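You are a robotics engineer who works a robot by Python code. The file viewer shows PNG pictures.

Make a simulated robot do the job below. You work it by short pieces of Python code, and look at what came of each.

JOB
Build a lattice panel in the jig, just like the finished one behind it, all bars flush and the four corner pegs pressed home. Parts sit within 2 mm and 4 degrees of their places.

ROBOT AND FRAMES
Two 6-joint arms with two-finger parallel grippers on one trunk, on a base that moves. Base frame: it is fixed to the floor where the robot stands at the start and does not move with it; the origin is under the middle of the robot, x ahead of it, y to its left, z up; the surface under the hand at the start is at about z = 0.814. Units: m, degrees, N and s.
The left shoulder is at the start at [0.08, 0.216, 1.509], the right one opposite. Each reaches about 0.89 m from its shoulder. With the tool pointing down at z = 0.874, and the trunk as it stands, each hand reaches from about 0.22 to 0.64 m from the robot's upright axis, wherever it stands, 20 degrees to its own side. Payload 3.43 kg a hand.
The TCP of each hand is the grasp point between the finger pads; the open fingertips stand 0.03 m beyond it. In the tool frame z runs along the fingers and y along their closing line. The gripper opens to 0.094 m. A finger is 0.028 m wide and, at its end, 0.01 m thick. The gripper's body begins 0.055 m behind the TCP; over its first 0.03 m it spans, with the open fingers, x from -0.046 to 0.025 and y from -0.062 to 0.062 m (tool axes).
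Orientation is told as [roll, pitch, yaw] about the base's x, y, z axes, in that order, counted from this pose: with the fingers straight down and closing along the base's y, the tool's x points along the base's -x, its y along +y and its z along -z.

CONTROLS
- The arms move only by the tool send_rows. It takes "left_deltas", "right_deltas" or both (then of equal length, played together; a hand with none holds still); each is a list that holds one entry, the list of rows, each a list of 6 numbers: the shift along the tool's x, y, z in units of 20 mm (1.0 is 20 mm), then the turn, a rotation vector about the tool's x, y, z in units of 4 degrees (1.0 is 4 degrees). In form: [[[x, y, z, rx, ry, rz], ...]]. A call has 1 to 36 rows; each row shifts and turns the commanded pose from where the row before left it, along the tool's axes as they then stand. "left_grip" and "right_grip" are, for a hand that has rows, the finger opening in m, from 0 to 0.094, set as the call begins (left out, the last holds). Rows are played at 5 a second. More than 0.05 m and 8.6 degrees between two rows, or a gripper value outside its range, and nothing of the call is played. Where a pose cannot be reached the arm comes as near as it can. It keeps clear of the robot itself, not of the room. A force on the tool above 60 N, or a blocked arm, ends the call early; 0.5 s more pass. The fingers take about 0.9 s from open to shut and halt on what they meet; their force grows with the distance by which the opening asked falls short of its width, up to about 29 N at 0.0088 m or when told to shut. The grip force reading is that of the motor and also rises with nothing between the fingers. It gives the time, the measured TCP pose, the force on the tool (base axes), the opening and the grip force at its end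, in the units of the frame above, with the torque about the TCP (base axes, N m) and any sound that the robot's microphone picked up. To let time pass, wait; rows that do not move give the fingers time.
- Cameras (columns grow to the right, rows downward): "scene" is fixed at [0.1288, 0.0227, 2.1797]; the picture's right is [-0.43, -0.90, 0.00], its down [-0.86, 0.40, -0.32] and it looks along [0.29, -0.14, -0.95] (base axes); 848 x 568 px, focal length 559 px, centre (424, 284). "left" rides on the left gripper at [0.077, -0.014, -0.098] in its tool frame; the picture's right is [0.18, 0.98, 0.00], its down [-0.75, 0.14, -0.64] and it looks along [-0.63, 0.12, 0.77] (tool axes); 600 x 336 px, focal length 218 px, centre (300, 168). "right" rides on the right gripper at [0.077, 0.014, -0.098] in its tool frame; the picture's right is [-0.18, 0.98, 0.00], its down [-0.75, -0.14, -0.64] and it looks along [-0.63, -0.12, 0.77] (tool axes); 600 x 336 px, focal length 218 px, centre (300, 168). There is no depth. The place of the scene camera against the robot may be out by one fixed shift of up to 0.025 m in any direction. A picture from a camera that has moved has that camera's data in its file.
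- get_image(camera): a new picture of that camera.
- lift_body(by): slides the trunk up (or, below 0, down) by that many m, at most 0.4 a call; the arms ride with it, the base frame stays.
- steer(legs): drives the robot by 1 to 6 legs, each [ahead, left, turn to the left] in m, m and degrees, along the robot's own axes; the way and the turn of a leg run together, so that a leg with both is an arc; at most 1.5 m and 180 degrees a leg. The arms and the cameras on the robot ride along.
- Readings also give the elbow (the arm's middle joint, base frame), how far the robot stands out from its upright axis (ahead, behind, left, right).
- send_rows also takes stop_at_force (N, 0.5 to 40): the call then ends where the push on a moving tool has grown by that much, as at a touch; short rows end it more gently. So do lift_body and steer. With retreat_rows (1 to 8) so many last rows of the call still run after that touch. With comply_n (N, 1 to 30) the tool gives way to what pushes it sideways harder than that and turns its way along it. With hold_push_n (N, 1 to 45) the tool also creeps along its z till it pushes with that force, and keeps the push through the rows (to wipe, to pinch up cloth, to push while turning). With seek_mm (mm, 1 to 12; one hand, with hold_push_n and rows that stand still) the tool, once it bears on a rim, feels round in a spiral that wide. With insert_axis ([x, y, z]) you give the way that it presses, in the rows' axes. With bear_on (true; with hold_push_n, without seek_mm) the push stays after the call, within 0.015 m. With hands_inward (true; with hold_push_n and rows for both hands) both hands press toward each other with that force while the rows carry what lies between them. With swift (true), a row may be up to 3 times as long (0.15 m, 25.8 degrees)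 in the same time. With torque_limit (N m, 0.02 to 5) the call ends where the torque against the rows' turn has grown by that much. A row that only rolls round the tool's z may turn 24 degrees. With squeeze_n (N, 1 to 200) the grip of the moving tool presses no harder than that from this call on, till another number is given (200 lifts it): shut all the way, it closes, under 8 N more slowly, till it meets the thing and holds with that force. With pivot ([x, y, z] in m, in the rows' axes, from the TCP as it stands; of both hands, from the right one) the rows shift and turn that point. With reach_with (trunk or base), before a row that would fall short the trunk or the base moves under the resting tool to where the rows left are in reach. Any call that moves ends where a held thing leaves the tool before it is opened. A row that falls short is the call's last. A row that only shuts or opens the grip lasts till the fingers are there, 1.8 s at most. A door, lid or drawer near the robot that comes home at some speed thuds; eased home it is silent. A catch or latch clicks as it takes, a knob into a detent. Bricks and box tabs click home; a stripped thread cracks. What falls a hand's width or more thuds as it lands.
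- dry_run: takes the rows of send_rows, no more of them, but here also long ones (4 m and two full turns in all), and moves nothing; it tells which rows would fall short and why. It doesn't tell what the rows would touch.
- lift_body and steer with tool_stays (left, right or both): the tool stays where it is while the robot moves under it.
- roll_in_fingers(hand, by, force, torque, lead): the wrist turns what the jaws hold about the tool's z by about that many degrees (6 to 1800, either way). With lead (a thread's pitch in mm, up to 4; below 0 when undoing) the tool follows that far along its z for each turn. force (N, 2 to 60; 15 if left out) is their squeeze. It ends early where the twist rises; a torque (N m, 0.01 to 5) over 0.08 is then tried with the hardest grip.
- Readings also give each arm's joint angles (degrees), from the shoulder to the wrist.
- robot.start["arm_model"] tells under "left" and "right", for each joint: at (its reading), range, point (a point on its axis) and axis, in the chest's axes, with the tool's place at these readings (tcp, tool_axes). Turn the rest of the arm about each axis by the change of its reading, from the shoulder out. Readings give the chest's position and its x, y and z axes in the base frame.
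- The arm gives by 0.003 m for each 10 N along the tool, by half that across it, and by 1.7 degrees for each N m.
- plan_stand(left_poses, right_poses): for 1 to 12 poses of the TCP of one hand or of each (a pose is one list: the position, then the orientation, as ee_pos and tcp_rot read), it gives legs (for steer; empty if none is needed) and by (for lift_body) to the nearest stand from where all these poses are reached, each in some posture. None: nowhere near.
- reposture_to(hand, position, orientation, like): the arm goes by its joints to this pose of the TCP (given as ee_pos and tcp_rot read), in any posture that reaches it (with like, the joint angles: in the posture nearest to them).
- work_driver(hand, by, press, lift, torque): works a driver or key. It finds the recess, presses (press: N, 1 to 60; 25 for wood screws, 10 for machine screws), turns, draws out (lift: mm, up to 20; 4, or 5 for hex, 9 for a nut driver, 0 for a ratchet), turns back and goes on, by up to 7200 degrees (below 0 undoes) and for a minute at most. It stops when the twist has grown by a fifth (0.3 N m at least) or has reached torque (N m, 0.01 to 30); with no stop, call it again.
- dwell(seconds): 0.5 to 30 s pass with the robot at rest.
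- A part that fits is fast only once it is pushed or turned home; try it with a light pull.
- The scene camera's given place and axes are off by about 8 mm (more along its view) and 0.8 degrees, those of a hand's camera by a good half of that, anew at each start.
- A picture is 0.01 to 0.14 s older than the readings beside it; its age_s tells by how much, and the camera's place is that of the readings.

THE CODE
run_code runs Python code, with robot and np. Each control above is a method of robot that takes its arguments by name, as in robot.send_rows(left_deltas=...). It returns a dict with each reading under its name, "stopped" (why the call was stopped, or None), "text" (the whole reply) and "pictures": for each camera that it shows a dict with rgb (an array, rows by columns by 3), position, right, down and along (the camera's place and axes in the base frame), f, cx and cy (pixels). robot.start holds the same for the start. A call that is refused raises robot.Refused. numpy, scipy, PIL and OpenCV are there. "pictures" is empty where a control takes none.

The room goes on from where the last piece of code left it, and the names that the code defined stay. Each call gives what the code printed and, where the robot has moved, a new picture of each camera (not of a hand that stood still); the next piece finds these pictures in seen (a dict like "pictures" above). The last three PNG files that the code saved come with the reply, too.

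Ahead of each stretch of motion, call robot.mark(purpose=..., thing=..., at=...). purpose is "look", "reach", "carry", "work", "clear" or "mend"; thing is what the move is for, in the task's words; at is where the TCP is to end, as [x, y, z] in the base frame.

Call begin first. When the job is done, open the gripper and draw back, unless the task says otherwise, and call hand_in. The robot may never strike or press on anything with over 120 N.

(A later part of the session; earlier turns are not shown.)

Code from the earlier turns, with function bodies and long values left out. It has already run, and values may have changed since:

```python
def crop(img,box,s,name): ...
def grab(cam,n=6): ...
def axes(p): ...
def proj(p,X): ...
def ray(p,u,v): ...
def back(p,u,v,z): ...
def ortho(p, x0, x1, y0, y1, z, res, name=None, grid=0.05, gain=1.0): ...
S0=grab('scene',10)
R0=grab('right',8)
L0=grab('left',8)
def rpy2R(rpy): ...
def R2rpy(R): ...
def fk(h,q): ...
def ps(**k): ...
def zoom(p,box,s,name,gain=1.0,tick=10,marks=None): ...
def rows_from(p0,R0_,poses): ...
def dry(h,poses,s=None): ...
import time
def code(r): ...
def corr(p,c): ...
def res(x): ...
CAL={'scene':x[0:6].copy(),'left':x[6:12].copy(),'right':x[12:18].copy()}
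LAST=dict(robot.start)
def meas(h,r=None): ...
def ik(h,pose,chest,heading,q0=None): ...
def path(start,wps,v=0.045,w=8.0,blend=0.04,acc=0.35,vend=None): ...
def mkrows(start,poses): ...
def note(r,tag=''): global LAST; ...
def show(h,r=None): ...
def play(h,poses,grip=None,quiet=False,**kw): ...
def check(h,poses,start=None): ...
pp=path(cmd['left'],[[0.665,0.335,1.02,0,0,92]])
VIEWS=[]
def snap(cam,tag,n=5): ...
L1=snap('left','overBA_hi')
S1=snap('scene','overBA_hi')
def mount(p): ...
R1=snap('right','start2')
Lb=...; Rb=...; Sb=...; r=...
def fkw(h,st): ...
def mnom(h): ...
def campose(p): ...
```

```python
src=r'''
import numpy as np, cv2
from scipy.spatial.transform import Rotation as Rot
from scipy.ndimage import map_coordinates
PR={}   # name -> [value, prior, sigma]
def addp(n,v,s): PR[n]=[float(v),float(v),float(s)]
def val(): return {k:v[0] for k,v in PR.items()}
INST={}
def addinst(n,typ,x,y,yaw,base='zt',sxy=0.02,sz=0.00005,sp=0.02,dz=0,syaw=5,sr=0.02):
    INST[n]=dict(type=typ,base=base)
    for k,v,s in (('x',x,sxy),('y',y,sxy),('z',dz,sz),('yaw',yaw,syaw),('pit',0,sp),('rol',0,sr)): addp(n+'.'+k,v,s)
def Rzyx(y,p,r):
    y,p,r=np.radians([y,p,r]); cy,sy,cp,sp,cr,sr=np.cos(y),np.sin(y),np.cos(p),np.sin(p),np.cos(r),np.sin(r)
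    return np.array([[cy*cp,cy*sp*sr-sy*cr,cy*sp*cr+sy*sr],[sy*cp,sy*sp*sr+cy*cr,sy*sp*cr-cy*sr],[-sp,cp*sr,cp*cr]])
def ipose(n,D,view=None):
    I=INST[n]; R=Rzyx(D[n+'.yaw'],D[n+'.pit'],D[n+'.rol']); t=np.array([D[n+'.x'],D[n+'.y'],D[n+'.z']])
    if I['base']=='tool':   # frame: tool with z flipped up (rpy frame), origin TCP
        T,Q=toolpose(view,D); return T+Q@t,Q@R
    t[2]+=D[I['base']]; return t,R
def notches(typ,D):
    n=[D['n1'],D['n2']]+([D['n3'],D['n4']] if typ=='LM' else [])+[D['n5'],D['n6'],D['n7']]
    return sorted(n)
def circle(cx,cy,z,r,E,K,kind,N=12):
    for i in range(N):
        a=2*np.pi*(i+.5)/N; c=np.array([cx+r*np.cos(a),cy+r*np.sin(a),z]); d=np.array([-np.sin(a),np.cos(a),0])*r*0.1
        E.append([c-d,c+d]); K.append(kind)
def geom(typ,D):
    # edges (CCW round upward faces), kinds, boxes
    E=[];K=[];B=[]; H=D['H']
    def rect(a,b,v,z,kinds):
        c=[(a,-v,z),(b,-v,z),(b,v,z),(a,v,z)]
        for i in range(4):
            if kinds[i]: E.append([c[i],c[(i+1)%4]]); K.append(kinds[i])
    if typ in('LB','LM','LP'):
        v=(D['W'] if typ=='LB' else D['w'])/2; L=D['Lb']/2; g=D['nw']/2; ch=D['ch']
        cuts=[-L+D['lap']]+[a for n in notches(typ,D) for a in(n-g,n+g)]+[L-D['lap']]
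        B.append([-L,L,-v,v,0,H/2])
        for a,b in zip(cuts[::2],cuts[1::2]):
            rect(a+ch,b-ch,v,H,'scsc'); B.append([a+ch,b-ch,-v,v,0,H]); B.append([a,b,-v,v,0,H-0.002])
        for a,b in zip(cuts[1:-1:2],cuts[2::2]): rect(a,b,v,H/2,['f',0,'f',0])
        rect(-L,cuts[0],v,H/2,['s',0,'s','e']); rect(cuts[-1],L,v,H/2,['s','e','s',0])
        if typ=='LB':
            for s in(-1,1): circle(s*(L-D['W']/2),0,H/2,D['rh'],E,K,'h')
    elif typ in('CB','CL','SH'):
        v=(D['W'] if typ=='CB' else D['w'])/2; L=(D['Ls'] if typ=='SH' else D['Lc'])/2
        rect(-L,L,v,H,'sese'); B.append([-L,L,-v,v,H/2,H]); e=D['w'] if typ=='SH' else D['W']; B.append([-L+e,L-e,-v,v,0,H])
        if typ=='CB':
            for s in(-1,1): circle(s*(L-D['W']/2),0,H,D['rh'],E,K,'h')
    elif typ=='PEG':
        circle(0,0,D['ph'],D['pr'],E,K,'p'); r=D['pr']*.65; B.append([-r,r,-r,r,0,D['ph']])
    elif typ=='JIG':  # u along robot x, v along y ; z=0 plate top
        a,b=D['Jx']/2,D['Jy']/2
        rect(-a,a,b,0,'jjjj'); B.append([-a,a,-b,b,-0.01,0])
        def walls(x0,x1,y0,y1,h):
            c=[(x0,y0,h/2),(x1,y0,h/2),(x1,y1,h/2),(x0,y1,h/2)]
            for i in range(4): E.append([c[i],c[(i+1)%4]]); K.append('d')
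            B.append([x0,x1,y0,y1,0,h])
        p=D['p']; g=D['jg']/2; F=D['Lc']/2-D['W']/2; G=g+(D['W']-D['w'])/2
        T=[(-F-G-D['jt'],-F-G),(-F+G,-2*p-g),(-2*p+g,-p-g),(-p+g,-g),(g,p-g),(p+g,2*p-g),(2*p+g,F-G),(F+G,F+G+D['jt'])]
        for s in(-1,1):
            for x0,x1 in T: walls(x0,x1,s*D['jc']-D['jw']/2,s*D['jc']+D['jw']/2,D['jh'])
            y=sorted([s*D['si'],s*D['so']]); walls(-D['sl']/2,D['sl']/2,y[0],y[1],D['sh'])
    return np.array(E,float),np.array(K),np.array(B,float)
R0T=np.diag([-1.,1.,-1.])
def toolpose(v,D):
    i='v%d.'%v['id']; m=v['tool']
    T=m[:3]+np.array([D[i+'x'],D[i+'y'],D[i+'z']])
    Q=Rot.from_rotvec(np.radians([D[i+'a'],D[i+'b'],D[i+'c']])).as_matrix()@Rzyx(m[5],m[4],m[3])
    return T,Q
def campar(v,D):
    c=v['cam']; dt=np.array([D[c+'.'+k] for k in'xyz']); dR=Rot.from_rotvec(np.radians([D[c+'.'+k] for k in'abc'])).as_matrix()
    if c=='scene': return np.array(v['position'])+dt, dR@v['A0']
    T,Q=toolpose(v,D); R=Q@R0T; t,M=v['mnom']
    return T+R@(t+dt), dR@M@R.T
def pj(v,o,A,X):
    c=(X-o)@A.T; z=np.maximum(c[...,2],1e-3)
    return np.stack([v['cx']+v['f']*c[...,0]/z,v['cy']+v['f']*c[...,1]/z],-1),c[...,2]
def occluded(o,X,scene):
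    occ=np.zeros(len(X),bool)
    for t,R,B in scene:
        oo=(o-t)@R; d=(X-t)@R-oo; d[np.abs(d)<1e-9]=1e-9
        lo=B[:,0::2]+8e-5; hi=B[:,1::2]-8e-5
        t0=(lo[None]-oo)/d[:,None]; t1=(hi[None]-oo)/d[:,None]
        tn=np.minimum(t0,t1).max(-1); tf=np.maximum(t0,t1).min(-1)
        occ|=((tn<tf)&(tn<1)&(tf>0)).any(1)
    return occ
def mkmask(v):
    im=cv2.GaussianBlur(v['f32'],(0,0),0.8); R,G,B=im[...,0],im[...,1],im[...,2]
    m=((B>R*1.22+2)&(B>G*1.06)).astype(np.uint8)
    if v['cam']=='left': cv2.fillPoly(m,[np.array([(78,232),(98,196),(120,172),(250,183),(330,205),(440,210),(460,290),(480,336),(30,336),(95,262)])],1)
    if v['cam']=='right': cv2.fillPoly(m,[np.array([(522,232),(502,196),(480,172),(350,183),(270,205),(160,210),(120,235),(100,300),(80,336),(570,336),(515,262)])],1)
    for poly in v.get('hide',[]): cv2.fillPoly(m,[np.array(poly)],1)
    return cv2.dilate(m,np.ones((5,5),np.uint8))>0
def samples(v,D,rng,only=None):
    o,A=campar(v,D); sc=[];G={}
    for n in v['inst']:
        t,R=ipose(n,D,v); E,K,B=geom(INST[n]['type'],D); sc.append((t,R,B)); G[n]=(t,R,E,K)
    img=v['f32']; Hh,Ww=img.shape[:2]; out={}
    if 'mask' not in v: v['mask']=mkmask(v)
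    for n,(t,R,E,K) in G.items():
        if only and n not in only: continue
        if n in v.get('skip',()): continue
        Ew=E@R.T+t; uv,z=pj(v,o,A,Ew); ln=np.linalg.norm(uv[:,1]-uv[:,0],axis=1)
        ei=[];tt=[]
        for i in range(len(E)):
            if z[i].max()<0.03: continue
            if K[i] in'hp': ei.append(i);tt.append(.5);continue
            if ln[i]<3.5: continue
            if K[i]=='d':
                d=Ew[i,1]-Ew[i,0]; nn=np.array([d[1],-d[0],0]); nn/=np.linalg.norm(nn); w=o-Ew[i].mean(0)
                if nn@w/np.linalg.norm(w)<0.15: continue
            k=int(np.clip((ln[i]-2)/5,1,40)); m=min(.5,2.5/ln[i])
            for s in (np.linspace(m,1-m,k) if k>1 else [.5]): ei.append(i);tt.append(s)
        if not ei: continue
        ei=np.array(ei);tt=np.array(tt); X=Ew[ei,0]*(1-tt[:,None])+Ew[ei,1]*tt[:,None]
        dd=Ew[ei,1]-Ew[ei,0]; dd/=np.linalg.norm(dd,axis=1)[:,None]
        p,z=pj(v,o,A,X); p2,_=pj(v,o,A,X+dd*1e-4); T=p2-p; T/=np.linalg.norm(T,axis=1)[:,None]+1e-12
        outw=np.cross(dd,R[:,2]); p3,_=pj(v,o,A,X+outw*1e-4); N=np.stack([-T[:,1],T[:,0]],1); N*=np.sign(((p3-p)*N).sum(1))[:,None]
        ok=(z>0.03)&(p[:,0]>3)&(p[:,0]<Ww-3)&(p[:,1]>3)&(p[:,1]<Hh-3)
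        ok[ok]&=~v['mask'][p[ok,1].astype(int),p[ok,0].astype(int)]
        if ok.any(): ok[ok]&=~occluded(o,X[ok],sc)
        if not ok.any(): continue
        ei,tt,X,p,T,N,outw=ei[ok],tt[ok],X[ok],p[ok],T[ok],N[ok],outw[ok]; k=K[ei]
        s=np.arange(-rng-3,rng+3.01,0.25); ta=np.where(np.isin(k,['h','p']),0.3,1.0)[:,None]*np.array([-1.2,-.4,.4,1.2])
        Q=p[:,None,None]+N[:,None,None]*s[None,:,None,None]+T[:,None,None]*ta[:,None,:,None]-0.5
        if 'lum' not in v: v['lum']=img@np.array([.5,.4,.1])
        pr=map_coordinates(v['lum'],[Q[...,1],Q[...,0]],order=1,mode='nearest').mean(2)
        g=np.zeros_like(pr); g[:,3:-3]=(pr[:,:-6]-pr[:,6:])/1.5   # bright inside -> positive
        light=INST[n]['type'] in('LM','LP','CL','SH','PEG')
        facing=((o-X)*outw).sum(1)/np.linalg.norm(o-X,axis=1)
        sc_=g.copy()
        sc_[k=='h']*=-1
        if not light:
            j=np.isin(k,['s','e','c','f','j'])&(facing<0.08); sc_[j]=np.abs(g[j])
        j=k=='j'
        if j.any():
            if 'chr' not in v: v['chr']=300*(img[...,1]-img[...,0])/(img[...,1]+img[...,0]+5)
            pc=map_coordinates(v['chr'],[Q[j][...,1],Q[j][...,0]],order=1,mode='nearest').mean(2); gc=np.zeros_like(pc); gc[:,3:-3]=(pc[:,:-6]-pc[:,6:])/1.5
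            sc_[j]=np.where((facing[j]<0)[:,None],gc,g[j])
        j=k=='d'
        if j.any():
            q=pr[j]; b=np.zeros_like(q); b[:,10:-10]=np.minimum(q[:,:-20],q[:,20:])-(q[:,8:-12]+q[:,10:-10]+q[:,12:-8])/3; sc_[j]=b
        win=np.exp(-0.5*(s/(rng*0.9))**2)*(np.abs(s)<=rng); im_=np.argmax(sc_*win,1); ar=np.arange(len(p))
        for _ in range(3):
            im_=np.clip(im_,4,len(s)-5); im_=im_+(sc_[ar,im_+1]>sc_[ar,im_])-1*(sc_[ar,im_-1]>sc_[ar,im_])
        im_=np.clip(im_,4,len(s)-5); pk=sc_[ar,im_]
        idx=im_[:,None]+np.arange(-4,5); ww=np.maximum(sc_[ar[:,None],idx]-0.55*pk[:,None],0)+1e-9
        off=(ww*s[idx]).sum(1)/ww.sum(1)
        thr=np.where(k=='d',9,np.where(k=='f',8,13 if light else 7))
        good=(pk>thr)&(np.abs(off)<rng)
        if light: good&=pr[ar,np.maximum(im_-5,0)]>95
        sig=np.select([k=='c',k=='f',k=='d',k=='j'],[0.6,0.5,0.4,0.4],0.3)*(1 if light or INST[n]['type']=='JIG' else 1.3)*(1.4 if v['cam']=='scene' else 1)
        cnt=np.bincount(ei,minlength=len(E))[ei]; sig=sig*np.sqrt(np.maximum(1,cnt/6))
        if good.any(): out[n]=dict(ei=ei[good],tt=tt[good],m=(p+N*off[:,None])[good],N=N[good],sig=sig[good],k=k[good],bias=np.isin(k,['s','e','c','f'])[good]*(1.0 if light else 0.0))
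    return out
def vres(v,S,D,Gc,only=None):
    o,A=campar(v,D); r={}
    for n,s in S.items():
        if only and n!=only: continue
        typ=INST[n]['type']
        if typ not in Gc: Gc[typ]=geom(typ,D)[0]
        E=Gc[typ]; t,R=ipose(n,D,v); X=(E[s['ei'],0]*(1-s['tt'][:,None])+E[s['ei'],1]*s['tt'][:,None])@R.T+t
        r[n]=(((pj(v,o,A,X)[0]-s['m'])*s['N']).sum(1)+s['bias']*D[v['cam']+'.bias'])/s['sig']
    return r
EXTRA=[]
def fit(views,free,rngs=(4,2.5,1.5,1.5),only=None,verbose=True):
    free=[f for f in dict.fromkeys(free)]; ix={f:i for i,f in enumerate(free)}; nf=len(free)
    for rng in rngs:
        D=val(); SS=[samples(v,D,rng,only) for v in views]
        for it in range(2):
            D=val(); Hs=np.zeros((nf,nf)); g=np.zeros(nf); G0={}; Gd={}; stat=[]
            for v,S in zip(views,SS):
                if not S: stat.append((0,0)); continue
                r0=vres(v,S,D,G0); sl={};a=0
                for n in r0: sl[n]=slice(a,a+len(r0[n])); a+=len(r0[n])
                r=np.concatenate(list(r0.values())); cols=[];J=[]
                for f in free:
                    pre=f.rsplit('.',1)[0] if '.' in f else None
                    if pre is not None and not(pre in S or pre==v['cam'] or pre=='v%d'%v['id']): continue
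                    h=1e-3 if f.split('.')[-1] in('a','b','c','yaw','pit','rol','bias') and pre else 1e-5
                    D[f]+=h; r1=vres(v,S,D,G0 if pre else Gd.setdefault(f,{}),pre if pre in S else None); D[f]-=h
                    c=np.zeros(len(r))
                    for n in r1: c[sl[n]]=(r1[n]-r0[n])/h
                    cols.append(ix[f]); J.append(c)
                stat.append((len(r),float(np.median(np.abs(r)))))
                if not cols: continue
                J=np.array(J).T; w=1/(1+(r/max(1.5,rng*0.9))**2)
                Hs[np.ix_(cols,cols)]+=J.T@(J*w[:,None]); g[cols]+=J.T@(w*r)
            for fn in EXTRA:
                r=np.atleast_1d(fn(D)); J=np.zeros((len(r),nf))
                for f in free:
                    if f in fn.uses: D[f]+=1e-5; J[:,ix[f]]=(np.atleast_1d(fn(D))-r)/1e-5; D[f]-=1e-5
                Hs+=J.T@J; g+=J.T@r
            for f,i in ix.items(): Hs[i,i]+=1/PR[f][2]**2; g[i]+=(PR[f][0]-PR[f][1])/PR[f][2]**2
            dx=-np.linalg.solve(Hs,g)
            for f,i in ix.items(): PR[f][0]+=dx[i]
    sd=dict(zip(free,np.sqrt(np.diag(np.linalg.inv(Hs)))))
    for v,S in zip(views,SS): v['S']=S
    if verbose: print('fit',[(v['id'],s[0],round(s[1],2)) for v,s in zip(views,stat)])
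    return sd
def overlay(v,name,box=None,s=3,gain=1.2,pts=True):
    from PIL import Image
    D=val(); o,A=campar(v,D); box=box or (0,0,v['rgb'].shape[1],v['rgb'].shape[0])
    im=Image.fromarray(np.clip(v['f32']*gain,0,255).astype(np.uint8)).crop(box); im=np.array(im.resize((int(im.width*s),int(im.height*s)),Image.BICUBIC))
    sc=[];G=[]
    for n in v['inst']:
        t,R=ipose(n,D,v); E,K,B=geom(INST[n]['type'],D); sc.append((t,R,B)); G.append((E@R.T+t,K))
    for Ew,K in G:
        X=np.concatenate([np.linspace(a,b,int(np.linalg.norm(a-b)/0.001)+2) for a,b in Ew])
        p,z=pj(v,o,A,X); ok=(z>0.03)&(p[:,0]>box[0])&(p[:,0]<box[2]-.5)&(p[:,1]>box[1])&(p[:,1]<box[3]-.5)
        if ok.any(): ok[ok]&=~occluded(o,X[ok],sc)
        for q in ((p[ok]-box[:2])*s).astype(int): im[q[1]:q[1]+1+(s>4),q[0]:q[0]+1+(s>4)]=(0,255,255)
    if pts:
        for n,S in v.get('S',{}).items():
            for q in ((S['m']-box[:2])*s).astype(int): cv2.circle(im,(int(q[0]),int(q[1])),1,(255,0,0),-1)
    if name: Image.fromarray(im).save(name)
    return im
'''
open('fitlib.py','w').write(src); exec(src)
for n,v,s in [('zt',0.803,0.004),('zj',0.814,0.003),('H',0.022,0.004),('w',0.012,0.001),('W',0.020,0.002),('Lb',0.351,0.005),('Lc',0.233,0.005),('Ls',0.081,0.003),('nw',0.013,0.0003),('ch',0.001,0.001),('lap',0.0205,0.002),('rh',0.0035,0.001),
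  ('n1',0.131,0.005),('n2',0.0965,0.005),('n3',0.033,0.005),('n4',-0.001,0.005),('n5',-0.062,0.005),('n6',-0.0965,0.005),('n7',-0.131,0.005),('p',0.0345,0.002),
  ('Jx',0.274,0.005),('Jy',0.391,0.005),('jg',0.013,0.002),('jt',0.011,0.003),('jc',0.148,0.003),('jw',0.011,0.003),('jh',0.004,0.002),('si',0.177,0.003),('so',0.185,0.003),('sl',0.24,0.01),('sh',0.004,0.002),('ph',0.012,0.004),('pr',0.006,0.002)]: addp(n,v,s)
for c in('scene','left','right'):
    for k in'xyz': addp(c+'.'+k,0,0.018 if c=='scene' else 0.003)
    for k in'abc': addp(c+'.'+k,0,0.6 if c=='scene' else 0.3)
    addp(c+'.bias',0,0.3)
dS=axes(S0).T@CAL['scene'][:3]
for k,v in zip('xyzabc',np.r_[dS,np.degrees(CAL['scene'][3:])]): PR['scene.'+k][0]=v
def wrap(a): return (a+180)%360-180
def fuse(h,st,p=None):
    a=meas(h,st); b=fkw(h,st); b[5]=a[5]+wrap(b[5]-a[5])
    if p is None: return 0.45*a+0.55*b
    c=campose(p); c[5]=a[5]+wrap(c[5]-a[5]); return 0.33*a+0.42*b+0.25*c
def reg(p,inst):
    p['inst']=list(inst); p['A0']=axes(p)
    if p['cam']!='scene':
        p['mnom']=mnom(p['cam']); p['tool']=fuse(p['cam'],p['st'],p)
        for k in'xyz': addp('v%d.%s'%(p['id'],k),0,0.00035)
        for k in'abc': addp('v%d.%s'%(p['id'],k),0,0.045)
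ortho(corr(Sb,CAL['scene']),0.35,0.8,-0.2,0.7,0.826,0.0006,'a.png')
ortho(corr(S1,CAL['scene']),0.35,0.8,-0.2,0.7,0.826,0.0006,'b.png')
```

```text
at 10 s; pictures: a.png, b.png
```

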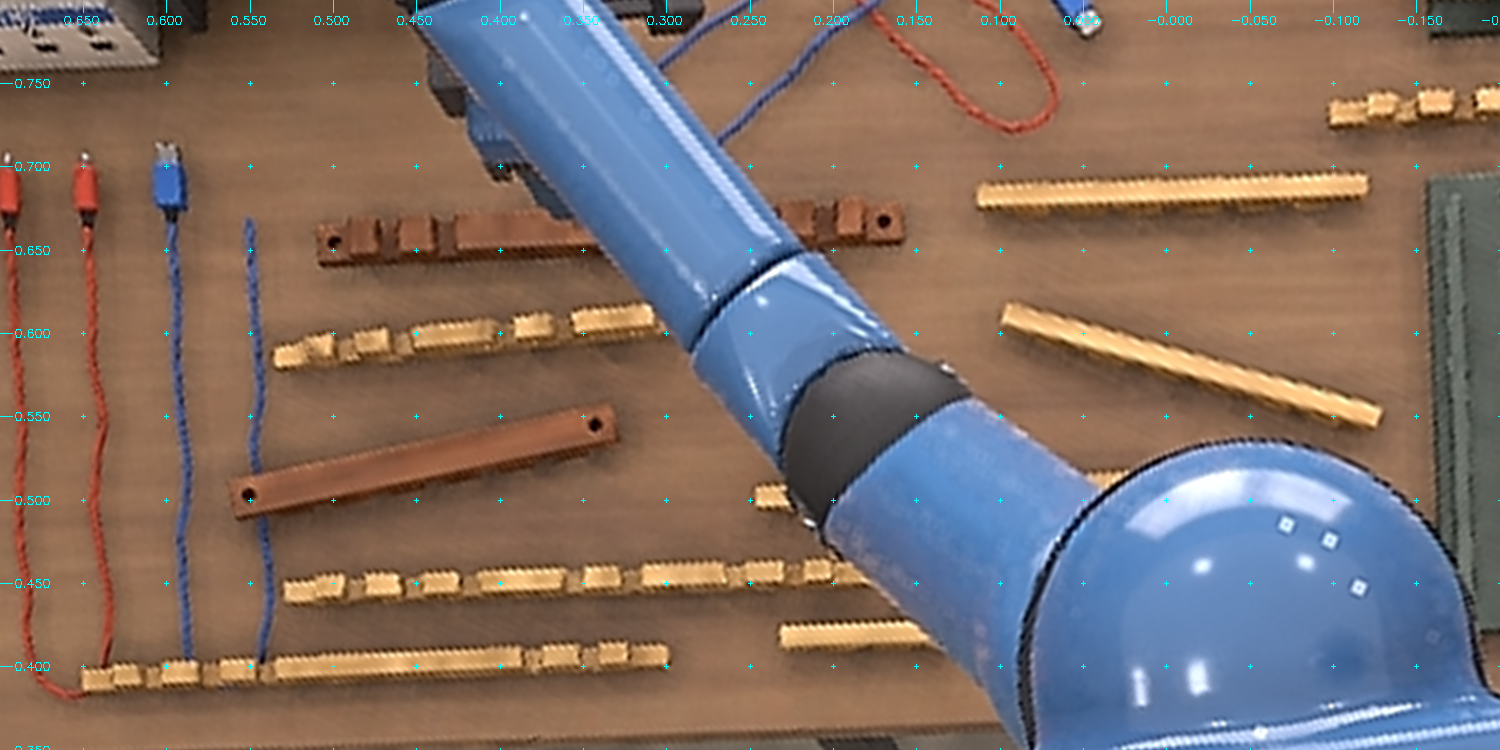

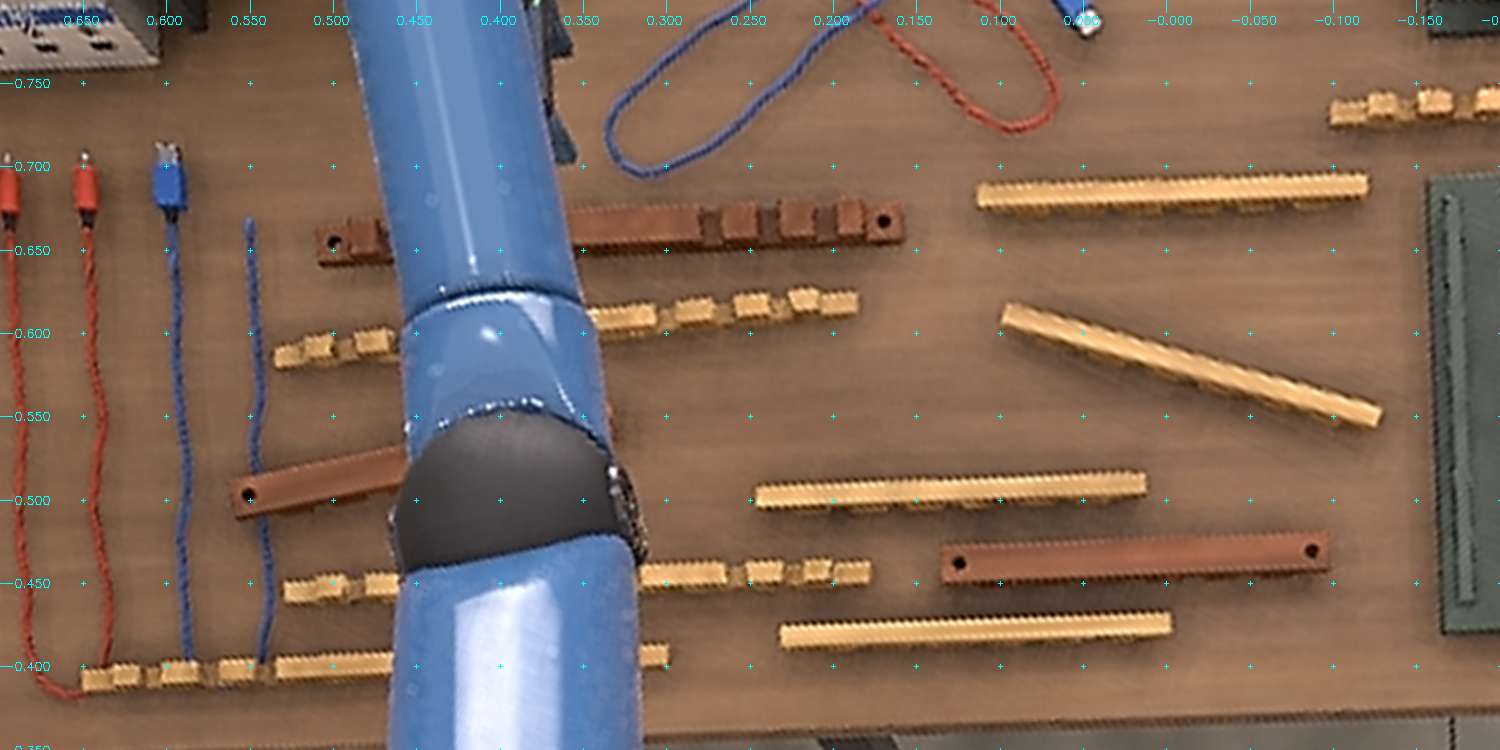

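```python
for n,t,x_,y_,yw in [('BA','LB',0.663,0.336,92.2),('L1','LM',0.605,0.362,95.3),('L3','LM',0.453,0.356,-88),('L4','LP',0.401,0.478,-87.7),('L2','LM',0.742,-0.276,-88),('L5','LP',0.819,-0.80,2),('BB','LB',0.725,-0.897,-1),
  ('C1','CL',0.685,-0.004,91.7),('C2','CL',0.5805,-0.015,74.3),('C3','CL',0.506,0.129,92),('C4','CL',0.4225,0.114,92),('C5','CL',0.896,-0.838,1.8),('B1','CB',0.524,0.446,101.5),('B2','CB',0.466,0.018,92),('S1','SH',0.817,-0.642,90.7),('S2','SH',0.892,-0.607,106)]:
    addinst(n,t,x_,y_,yw,**(dict(sz=0.002,sp=1.0) if n in('B1','L4') else {}))
addinst('J','JIG',0.567,-0.359,2,base='zj')
CUR=list(INST)
for p in VIEWS: reg(p,CUR)
for k,v in zip('xyzabc',np.r_[dS,np.degrees(CAL['scene'][3:])]): PR['scene.'+k][0]=v
USE=[0,1,2,3,4,6,7,9,10,11]
def fi(ns,ks=('x','y','yaw')): return [n+'.'+k for n in ns for k in ks]
def fv(vs): return ['v%d.%s'%(v['id'],k) for v in vs if v['cam']!='scene' for k in'xyzabc']
def fc(cs=('scene','left','right')): return [c+'.'+k for c in cs for k in list('xyzabc')+['bias']]
DIMS=[k for k in PR if '.' not in k]
vs=[VIEWS[i] for i in USE]
t0=time.time()
sd=fit(vs,fi(CUR)+fc()+['zt','zj','H','Lb','Lc'],rngs=(5,4,3))
sd=fit(vs,fi(CUR)+fi(['B1','L4'],('z','pit'))+fc()+DIMS+fv(vs),rngs=(3,2,1.5,1.5))
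print(time.time()-t0)
def rep(keys,sd=None,ang=('a','b','c','yaw','pit','rol','bias')):
    print('; '.join('%s %.2f'%(k,PR[k][0]*(1 if '.' in k and k.split('.')[-1] in ang else 1000))+(('~%.2f'%(sd[k]*(1 if '.' in k and k.split('.')[-1] in ang else 1000))) if sd and k in sd else '') for k in keys))
rep(DIMS,sd); rep(fc(),sd); rep(fi(CUR),sd); rep(fi(['B1','L4'],('z','pit')),sd); rep(fv(vs))
overlay(VIEWS[9],'a.png',(250,0,600,220),4.4); overlay(VIEWS[2],'b.png',(0,0,600,230),2.6); overlay(VIEWS[1],'c.png',(0,0,600,140),2.6)
```

```text
fit [(0, 777, 0.26), (1, 402, 0.45), (2, 395, 0.58), (3, 40, 0.61), (4, 734, 0.25), (6, 42, 0.7), (7, 164, 0.48), (9, 36, 2.15), (10, 101, 0.54), (11, 653, 0.24)]
fit [(0, 786, 0.13), (1, 420, 0.22), (2, 408, 0.22), (3, 37, 0.29), (4, 751, 0.13), (6, 43, 0.28), (7, 159, 0.19), (9, 28, 0.26), (10, 96, 0.25), (11, 660, 0.14)]
10.584149599075317
zt 802.67~1.63; zj 817.08~1.62; H 19.82~0.23; w 11.84~0.19; W 21.73~0.14; Lb 354.55~0.58; Lc 233.85~0.42; Ls 80.33~0.63; nw 12.96~0.30; ch 0.59~0.19; lap 22.02~0.35; rh 3.81~0.07; n1 131.72~0.37; n2 97.49~0.33; n3 34.49~0.35; n4 -0.26~0.39; n5 -63.39~0.29; n6 -97.74~0.32; n7 -132.34~0.33; p 34.49~0.13; Jx 274.20~0.45; Jy 391.06~0.54; jg 11.59~0.51; jt 12.72~0.77; jc 146.27~0.24; jw 11.17~0.57; jh 7.93~1.13; si 179.51~0.43; so 184.73~0.41; sl 240.02~10.00; sh -0.39~1.25; ph 12.00~4.00; pr 6.00~2.00
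scene.x -20.25~2.77; scene.y -10.62~1.84; scene.z 4.94~2.36; scene.a 0.15~0.08; scene.b -0.68~0.09; scene.c -0.00~0.08; scene.bias 0.08~0.04; left.x 1.95~0.69; left.y -0.90~0.58; left.z -0.63~1.64; left.a 0.50~0.09; left.b 0.36~0.08; left.c 0.02~0.07; left.bias 0.15~0.06; right.x -7.43~1.14; right.y -3.32~1.05; right.z 4.53~1.62; right.a -0.04~0.08; right.b -0.15~0.07; right.c 0.26~0.07; right.bias 0.13~0.05
BA.x 668.78~0.48; BA.y 334.69~0.47; BA.yaw 92.27~0.09; L1.x 609.75~0.45; L1.y 360.88~0.49; L1.yaw 95.54~0.09; L3.x 456.27~0.47; L3.y 352.83~0.48; L3.yaw -87.97~0.10; L4.x 404.29~0.58; L4.y 475.38~0.63; L4.yaw -87.38~0.10; L2.x 748.56~0.83; L2.y -280.34~0.89; L2.yaw -87.81~0.09; L5.x 828.15~1.54; L5.y -807.83~1.48; L5.yaw 1.56~0.12; BB.x 732.31~1.61; BB.y -905.25~1.57; BB.yaw -0.66~0.12; C1.x 690.41~0.55; C1.y -6.57~0.64; C1.yaw 91.74~0.12; C2.x 585.08~0.53; C2.y -17.99~0.59; C2.yaw 74.46~0.11; C3.x 509.66~0.46; C3.y 126.94~0.47; C3.yaw 92.12~0.15; C4.x 425.45~0.51; C4.y 111.60~0.67; C4.yaw 92.03~0.17; C5.x 903.30~1.70; C5.y -844.26~1.58; C5.yaw 2.03~0.19; B1.x 527.59~0.52; B1.y 445.84~0.54; B1.yaw 101.57~0.13; B2.x 469.50~0.55; B2.y 15.40~0.57; B2.yaw 92.10~0.15; S1.x 823.91~1.33; S1.y -649.03~1.32; S1.yaw 90.64~0.45; S2.x 900.61~1.34; S2.y -612.83~1.41; S2.yaw 105.85~0.63; J.x 571.43~0.91; J.y -362.28~0.88; J.yaw 2.14~0.08
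B1.z -2.02~0.66; B1.pit 0.07~0.28; L4.z 0.52~0.32; L4.pit -0.13~0.13
v1.x -0.09; v1.y -0.02; v1.z -0.27; v1.a -0.01; v1.b 0.02; v1.c 0.01; v2.x 0.26; v2.y 0.06; v2.z -0.15; v2.a -0.08; v2.b -0.00; v2.c -0.04; v3.x -0.19; v3.y 0.09; v3.z 0.22; v3.a 0.02; v3.b 0.02; v3.c -0.01; v6.x -0.06; v6.y -0.07; v6.z 0.37; v6.a 0.01; v6.b 0.02; v6.c 0.00; v7.x -0.62; v7.y 1.96; v7.z -0.48; v7.a 0.19; v7.b 0.04; v7.c 0.10; v9.x 0.24; v9.y 0.04; v9.z -0.31; v9.a 0.01; v9.b -0.03; v9.c -0.00; v10.x 0.45; v10.y -2.05; v10.z 0.59; v10.a -0.10; v10.b -0.04; v10.c -0.05
at 10 s; pictures: a.png, b.png, c.png
```

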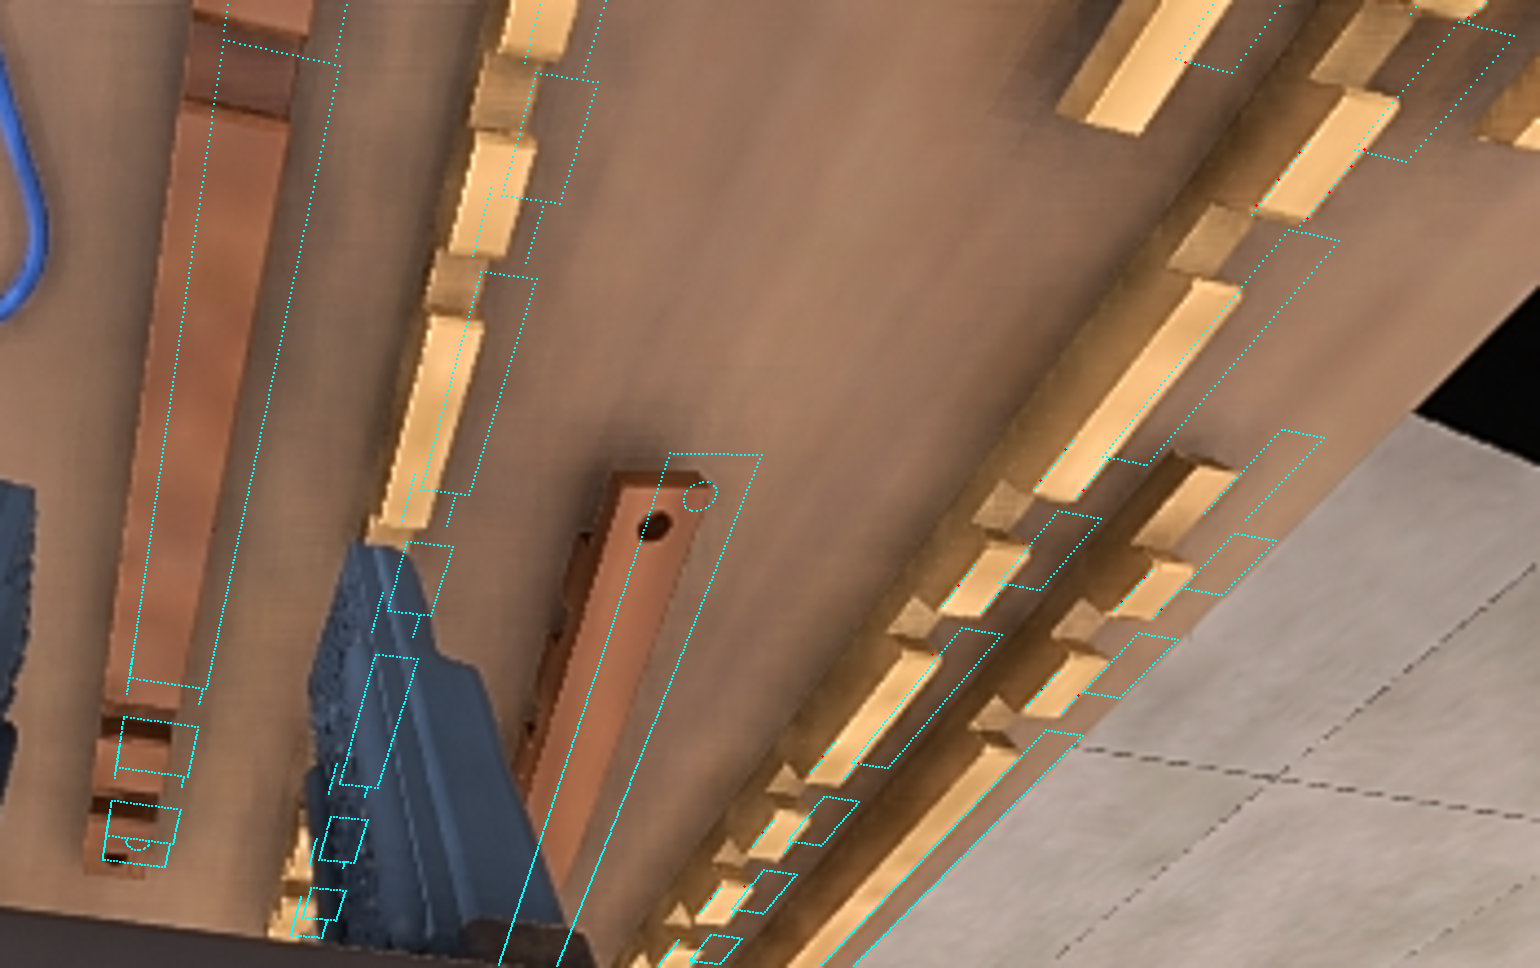

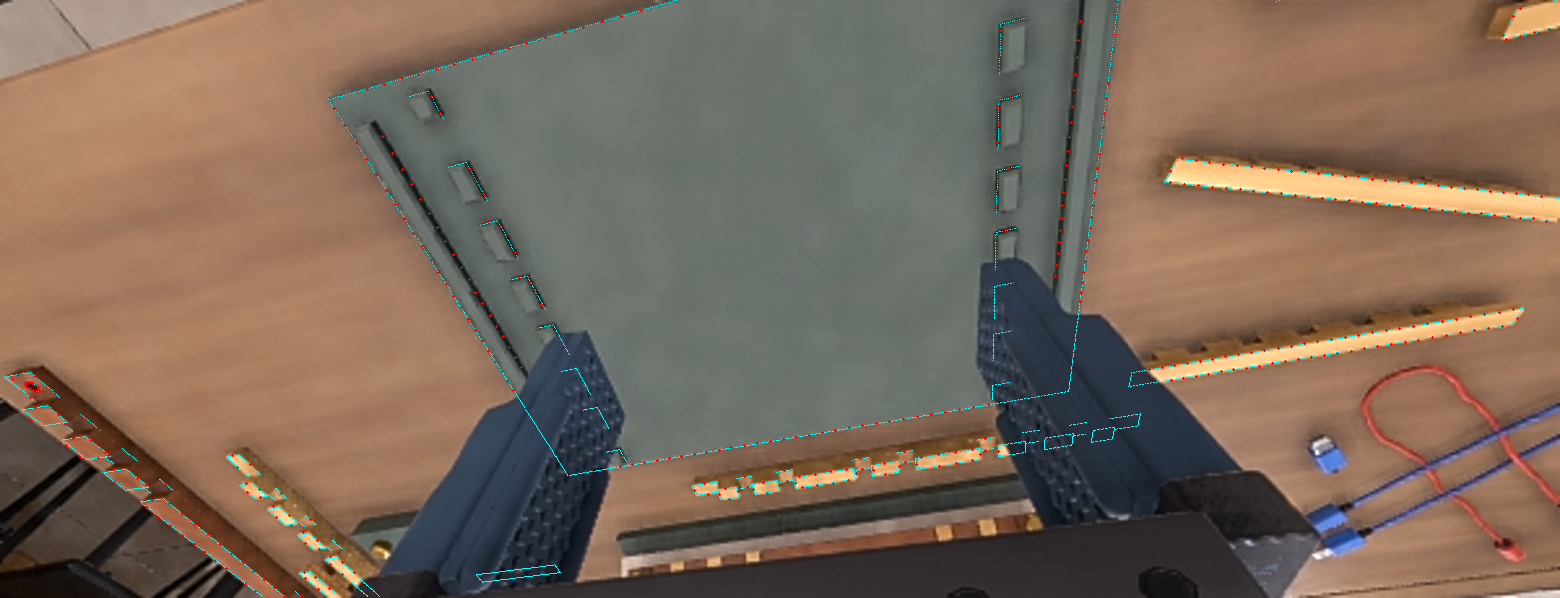

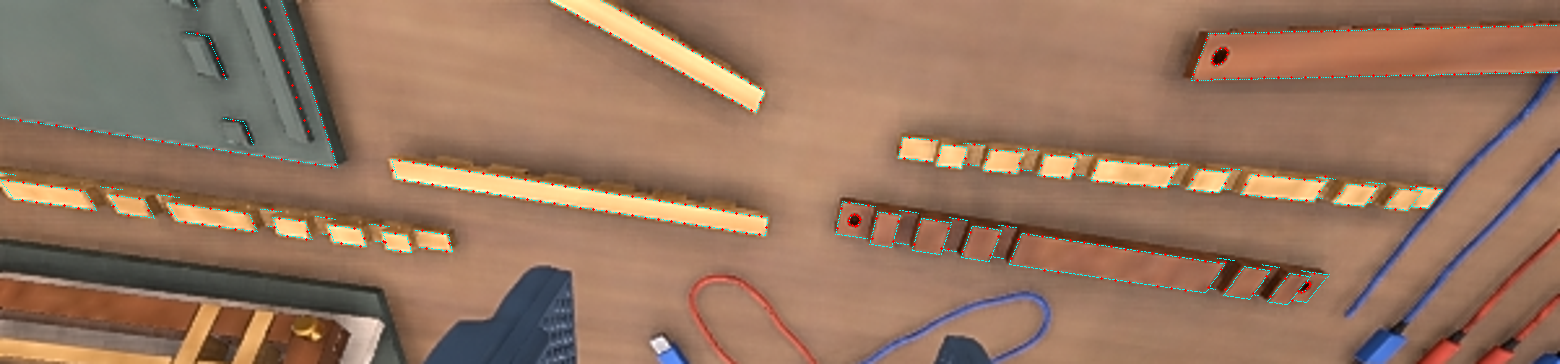

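```python
class Pt:
    def __init__(s,v,n,loc,uv,sig=0.3): s.v,s.n,s.loc,s.uv,s.sig=v,n,loc,np.array(uv),sig; s.uses=s
    def __contains__(s,f): return '.' not in f or f.rsplit('.',1)[0] in(s.n,s.v['cam'],'v%d'%s.v['id'])
    def __call__(s,D):
        o,A=campar(s.v,D); t,R=ipose(s.n,D,s.v); return (pj(s.v,o,A,R@np.array(s.loc(D))+t)[0]-s.uv)/s.sig
EXTRA[:]=[Pt(VIEWS[9],'B1',lambda D:[-(D['Lc']-D['W'])/2,0,D['H']],(398.8,119.5)),
 Pt(VIEWS[9],'C3',lambda D:[D['Lc']/2,0,D['H']],(502.8,29.3)),
 Pt(VIEWS[9],'L4',lambda D:[D['Lb']/2,0,D['H']/2],(527.2,106.8)),
 Pt(VIEWS[9],'BA',lambda D:[D['n5']+0.007,0,D['H']],(303,26.8),0.6),
 Pt(VIEWS[10],'J',lambda D:[D['Jx']/2,-D['Jy']/2,0],(371,147.8))]
for k in PR:
    if k[0]=='v' and '.' in k or k in('jh','sh','si','so','jg','jt','jw','B1.z','B1.pit','L4.z','L4.pit'): PR[k][0]=PR[k][1]
PR['W'][1]=0.022; PR['H'][1]=0.02; PR['lap'][1]=0.0225; PR['Lb'][1]=0.353
vs0=[VIEWS[i] for i in (0,1,2,4,11)]
sd=fit(vs0,fi(CUR)+fc()+['zt','zj','H','Lb','Lc','W','p']+['n%d'%i for i in range(1,8)],rngs=(3,2,2))
print([np.round(e(val())*e.sig,1) for e in EXTRA])
EXTRA[:]=[]
sd=fit(vs,fi(CUR)+fc()+DIMS,rngs=(3,2))
sd=fit(vs,fi(CUR)+fi(['B1','L4'],('z','pit'))+fc()+DIMS+fv(vs),rngs=(2,1.5,1.5))
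rep(DIMS,sd); rep(fc(),sd); rep(fi(CUR),sd); rep(fi(['B1','L4'],('z','pit')),sd); rep(fv(vs))
overlay(VIEWS[9],'a.png',(250,0,600,220),4.4); overlay(VIEWS[10],'b.png',(60,0,600,230),2.9); overlay(VIEWS[7],'c.png',(60,0,600,230),2.9)
```

```text
fit [(0, 787, 0.13), (1, 419, 0.23), (2, 406, 0.28), (4, 750, 0.12), (11, 663, 0.13)]
[array([-0.1,  1.1]), array([ 0.1, -0.3]), array([0.6, 0.1]), array([-0.8, -0.6]), array([ 2.5, -1.8])]
fit [(0, 789, 0.14), (1, 421, 0.24), (2, 408, 0.18), (3, 326, 0.23), (4, 749, 0.14), (6, 318, 0.27), (7, 191, 0.37), (9, 312, 0.29), (10, 168, 0.22), (11, 662, 0.15)]
fit [(0, 790, 0.13), (1, 421, 0.2), (2, 409, 0.17), (3, 326, 0.18), (4, 755, 0.13), (6, 319, 0.19), (7, 192, 0.16), (9, 311, 0.15), (10, 156, 0.16), (11, 660, 0.14)]
zt 799.80~1.62; zj 813.66~1.61; H 20.24~0.15; w 11.92~0.12; W 21.81~0.09; Lb 359.85~0.53; Lc 237.70~0.38; Ls 81.43~0.61; nw 12.98~0.30; ch 0.56~0.16; lap 22.45~0.30; rh 3.99~0.05; n1 133.77~0.26; n2 98.85~0.22; n3 34.85~0.24; n4 -0.25~0.24; n5 -64.29~0.20; n6 -98.98~0.26; n7 -134.29~0.31; p 35.02~0.12; Jx 278.62~0.44; Jy 397.89~0.51; jg 11.56~0.48; jt 12.83~0.77; jc 148.93~0.19; jw 11.49~0.44; jh 7.72~1.06; si 181.36~0.49; so 190.51~0.70; sl 249.17~1.62; sh 4.48~1.65; ph 12.00~4.00; pr 6.00~2.00
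scene.x -26.83~2.43; scene.y -4.77~1.65; scene.z 24.19~2.29; scene.a 0.26~0.07; scene.b -0.73~0.08; scene.c -0.07~0.08; scene.bias 0.09~0.03; left.x 3.41~0.54; left.y 5.48~0.46; left.z -3.45~1.62; left.a 0.36~0.07; left.b 0.27~0.07; left.c -0.06~0.07; left.bias 0.15~0.04; right.x -2.85~1.10; right.y -2.41~0.96; right.z 1.95~1.61; right.a -0.08~0.07; right.b -0.02~0.07; right.c 0.21~0.07; right.bias 0.16~0.04
BA.x 668.33~0.42; BA.y 345.15~0.43; BA.yaw 92.20~0.08; L1.x 608.44~0.41; L1.y 372.09~0.44; L1.yaw 95.47~0.08; L3.x 452.73~0.42; L3.y 364.43~0.43; L3.yaw -88.09~0.09; L4.x 400.32~0.53; L4.y 489.03~0.56; L4.yaw -87.47~0.09; L2.x 748.29~0.79; L2.y -278.96~0.81; L2.yaw -87.88~0.09; L5.x 828.19~1.49; L5.y -814.33~1.39; L5.yaw 1.55~0.12; BB.x 730.67~1.56; BB.y -913.17~1.48; BB.yaw -0.66~0.12; C1.x 689.78~0.50; C1.y -1.33~0.58; C1.yaw 91.65~0.12; C2.x 583.00~0.49; C2.y -12.77~0.53; C2.yaw 74.38~0.11; C3.x 506.60~0.39; C3.y 134.50~0.39; C3.yaw 92.04~0.10; C4.x 421.09~0.46; C4.y 119.27~0.44; C4.yaw 91.99~0.14; C5.x 904.28~1.64; C5.y -851.33~1.49; C5.yaw 2.01~0.19; B1.x 525.00~0.46; B1.y 457.39~0.49; B1.yaw 101.46~0.10; B2.x 465.68~0.51; B2.y 21.35~0.53; B2.yaw 92.01~0.15; S1.x 824.26~1.29; S1.y -652.80~1.24; S1.yaw 90.56~0.45; S2.x 901.91~1.29; S2.y -616.61~1.34; S2.yaw 105.73~0.63; J.x 568.80~0.87; J.y -362.68~0.80; J.yaw 2.01~0.08
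B1.z -0.46~0.30; B1.pit 0.18~0.17; L4.z -0.29~0.20; L4.pit -0.05~0.08
v1.x -0.03; v1.y 0.03; v1.z -0.03; v1.a -0.01; v1.b 0.00; v1.c -0.02; v2.x 0.21; v2.y -0.19; v2.z -0.26; v2.a -0.01; v2.b -0.01; v2.c -0.01; v3.x -0.28; v3.y -0.11; v3.z -0.18; v3.a -0.01; v3.b -0.00; v3.c -0.01; v6.x -0.32; v6.y -0.19; v6.z -0.17; v6.a 0.02; v6.b -0.01; v6.c 0.02; v7.x -0.34; v7.y 0.03; v7.z 0.01; v7.a 0.01; v7.b 0.02; v7.c 0.01; v9.x 0.55; v9.y 0.28; v9.z 0.43; v9.a 0.01; v9.b 0.02; v9.c 0.00; v10.x 0.19; v10.y 0.15; v10.z 0.22; v10.a 0.00; v10.b -0.01; v10.c 0.01
at 10 s; pictures: a.png, b.png, c.png
```

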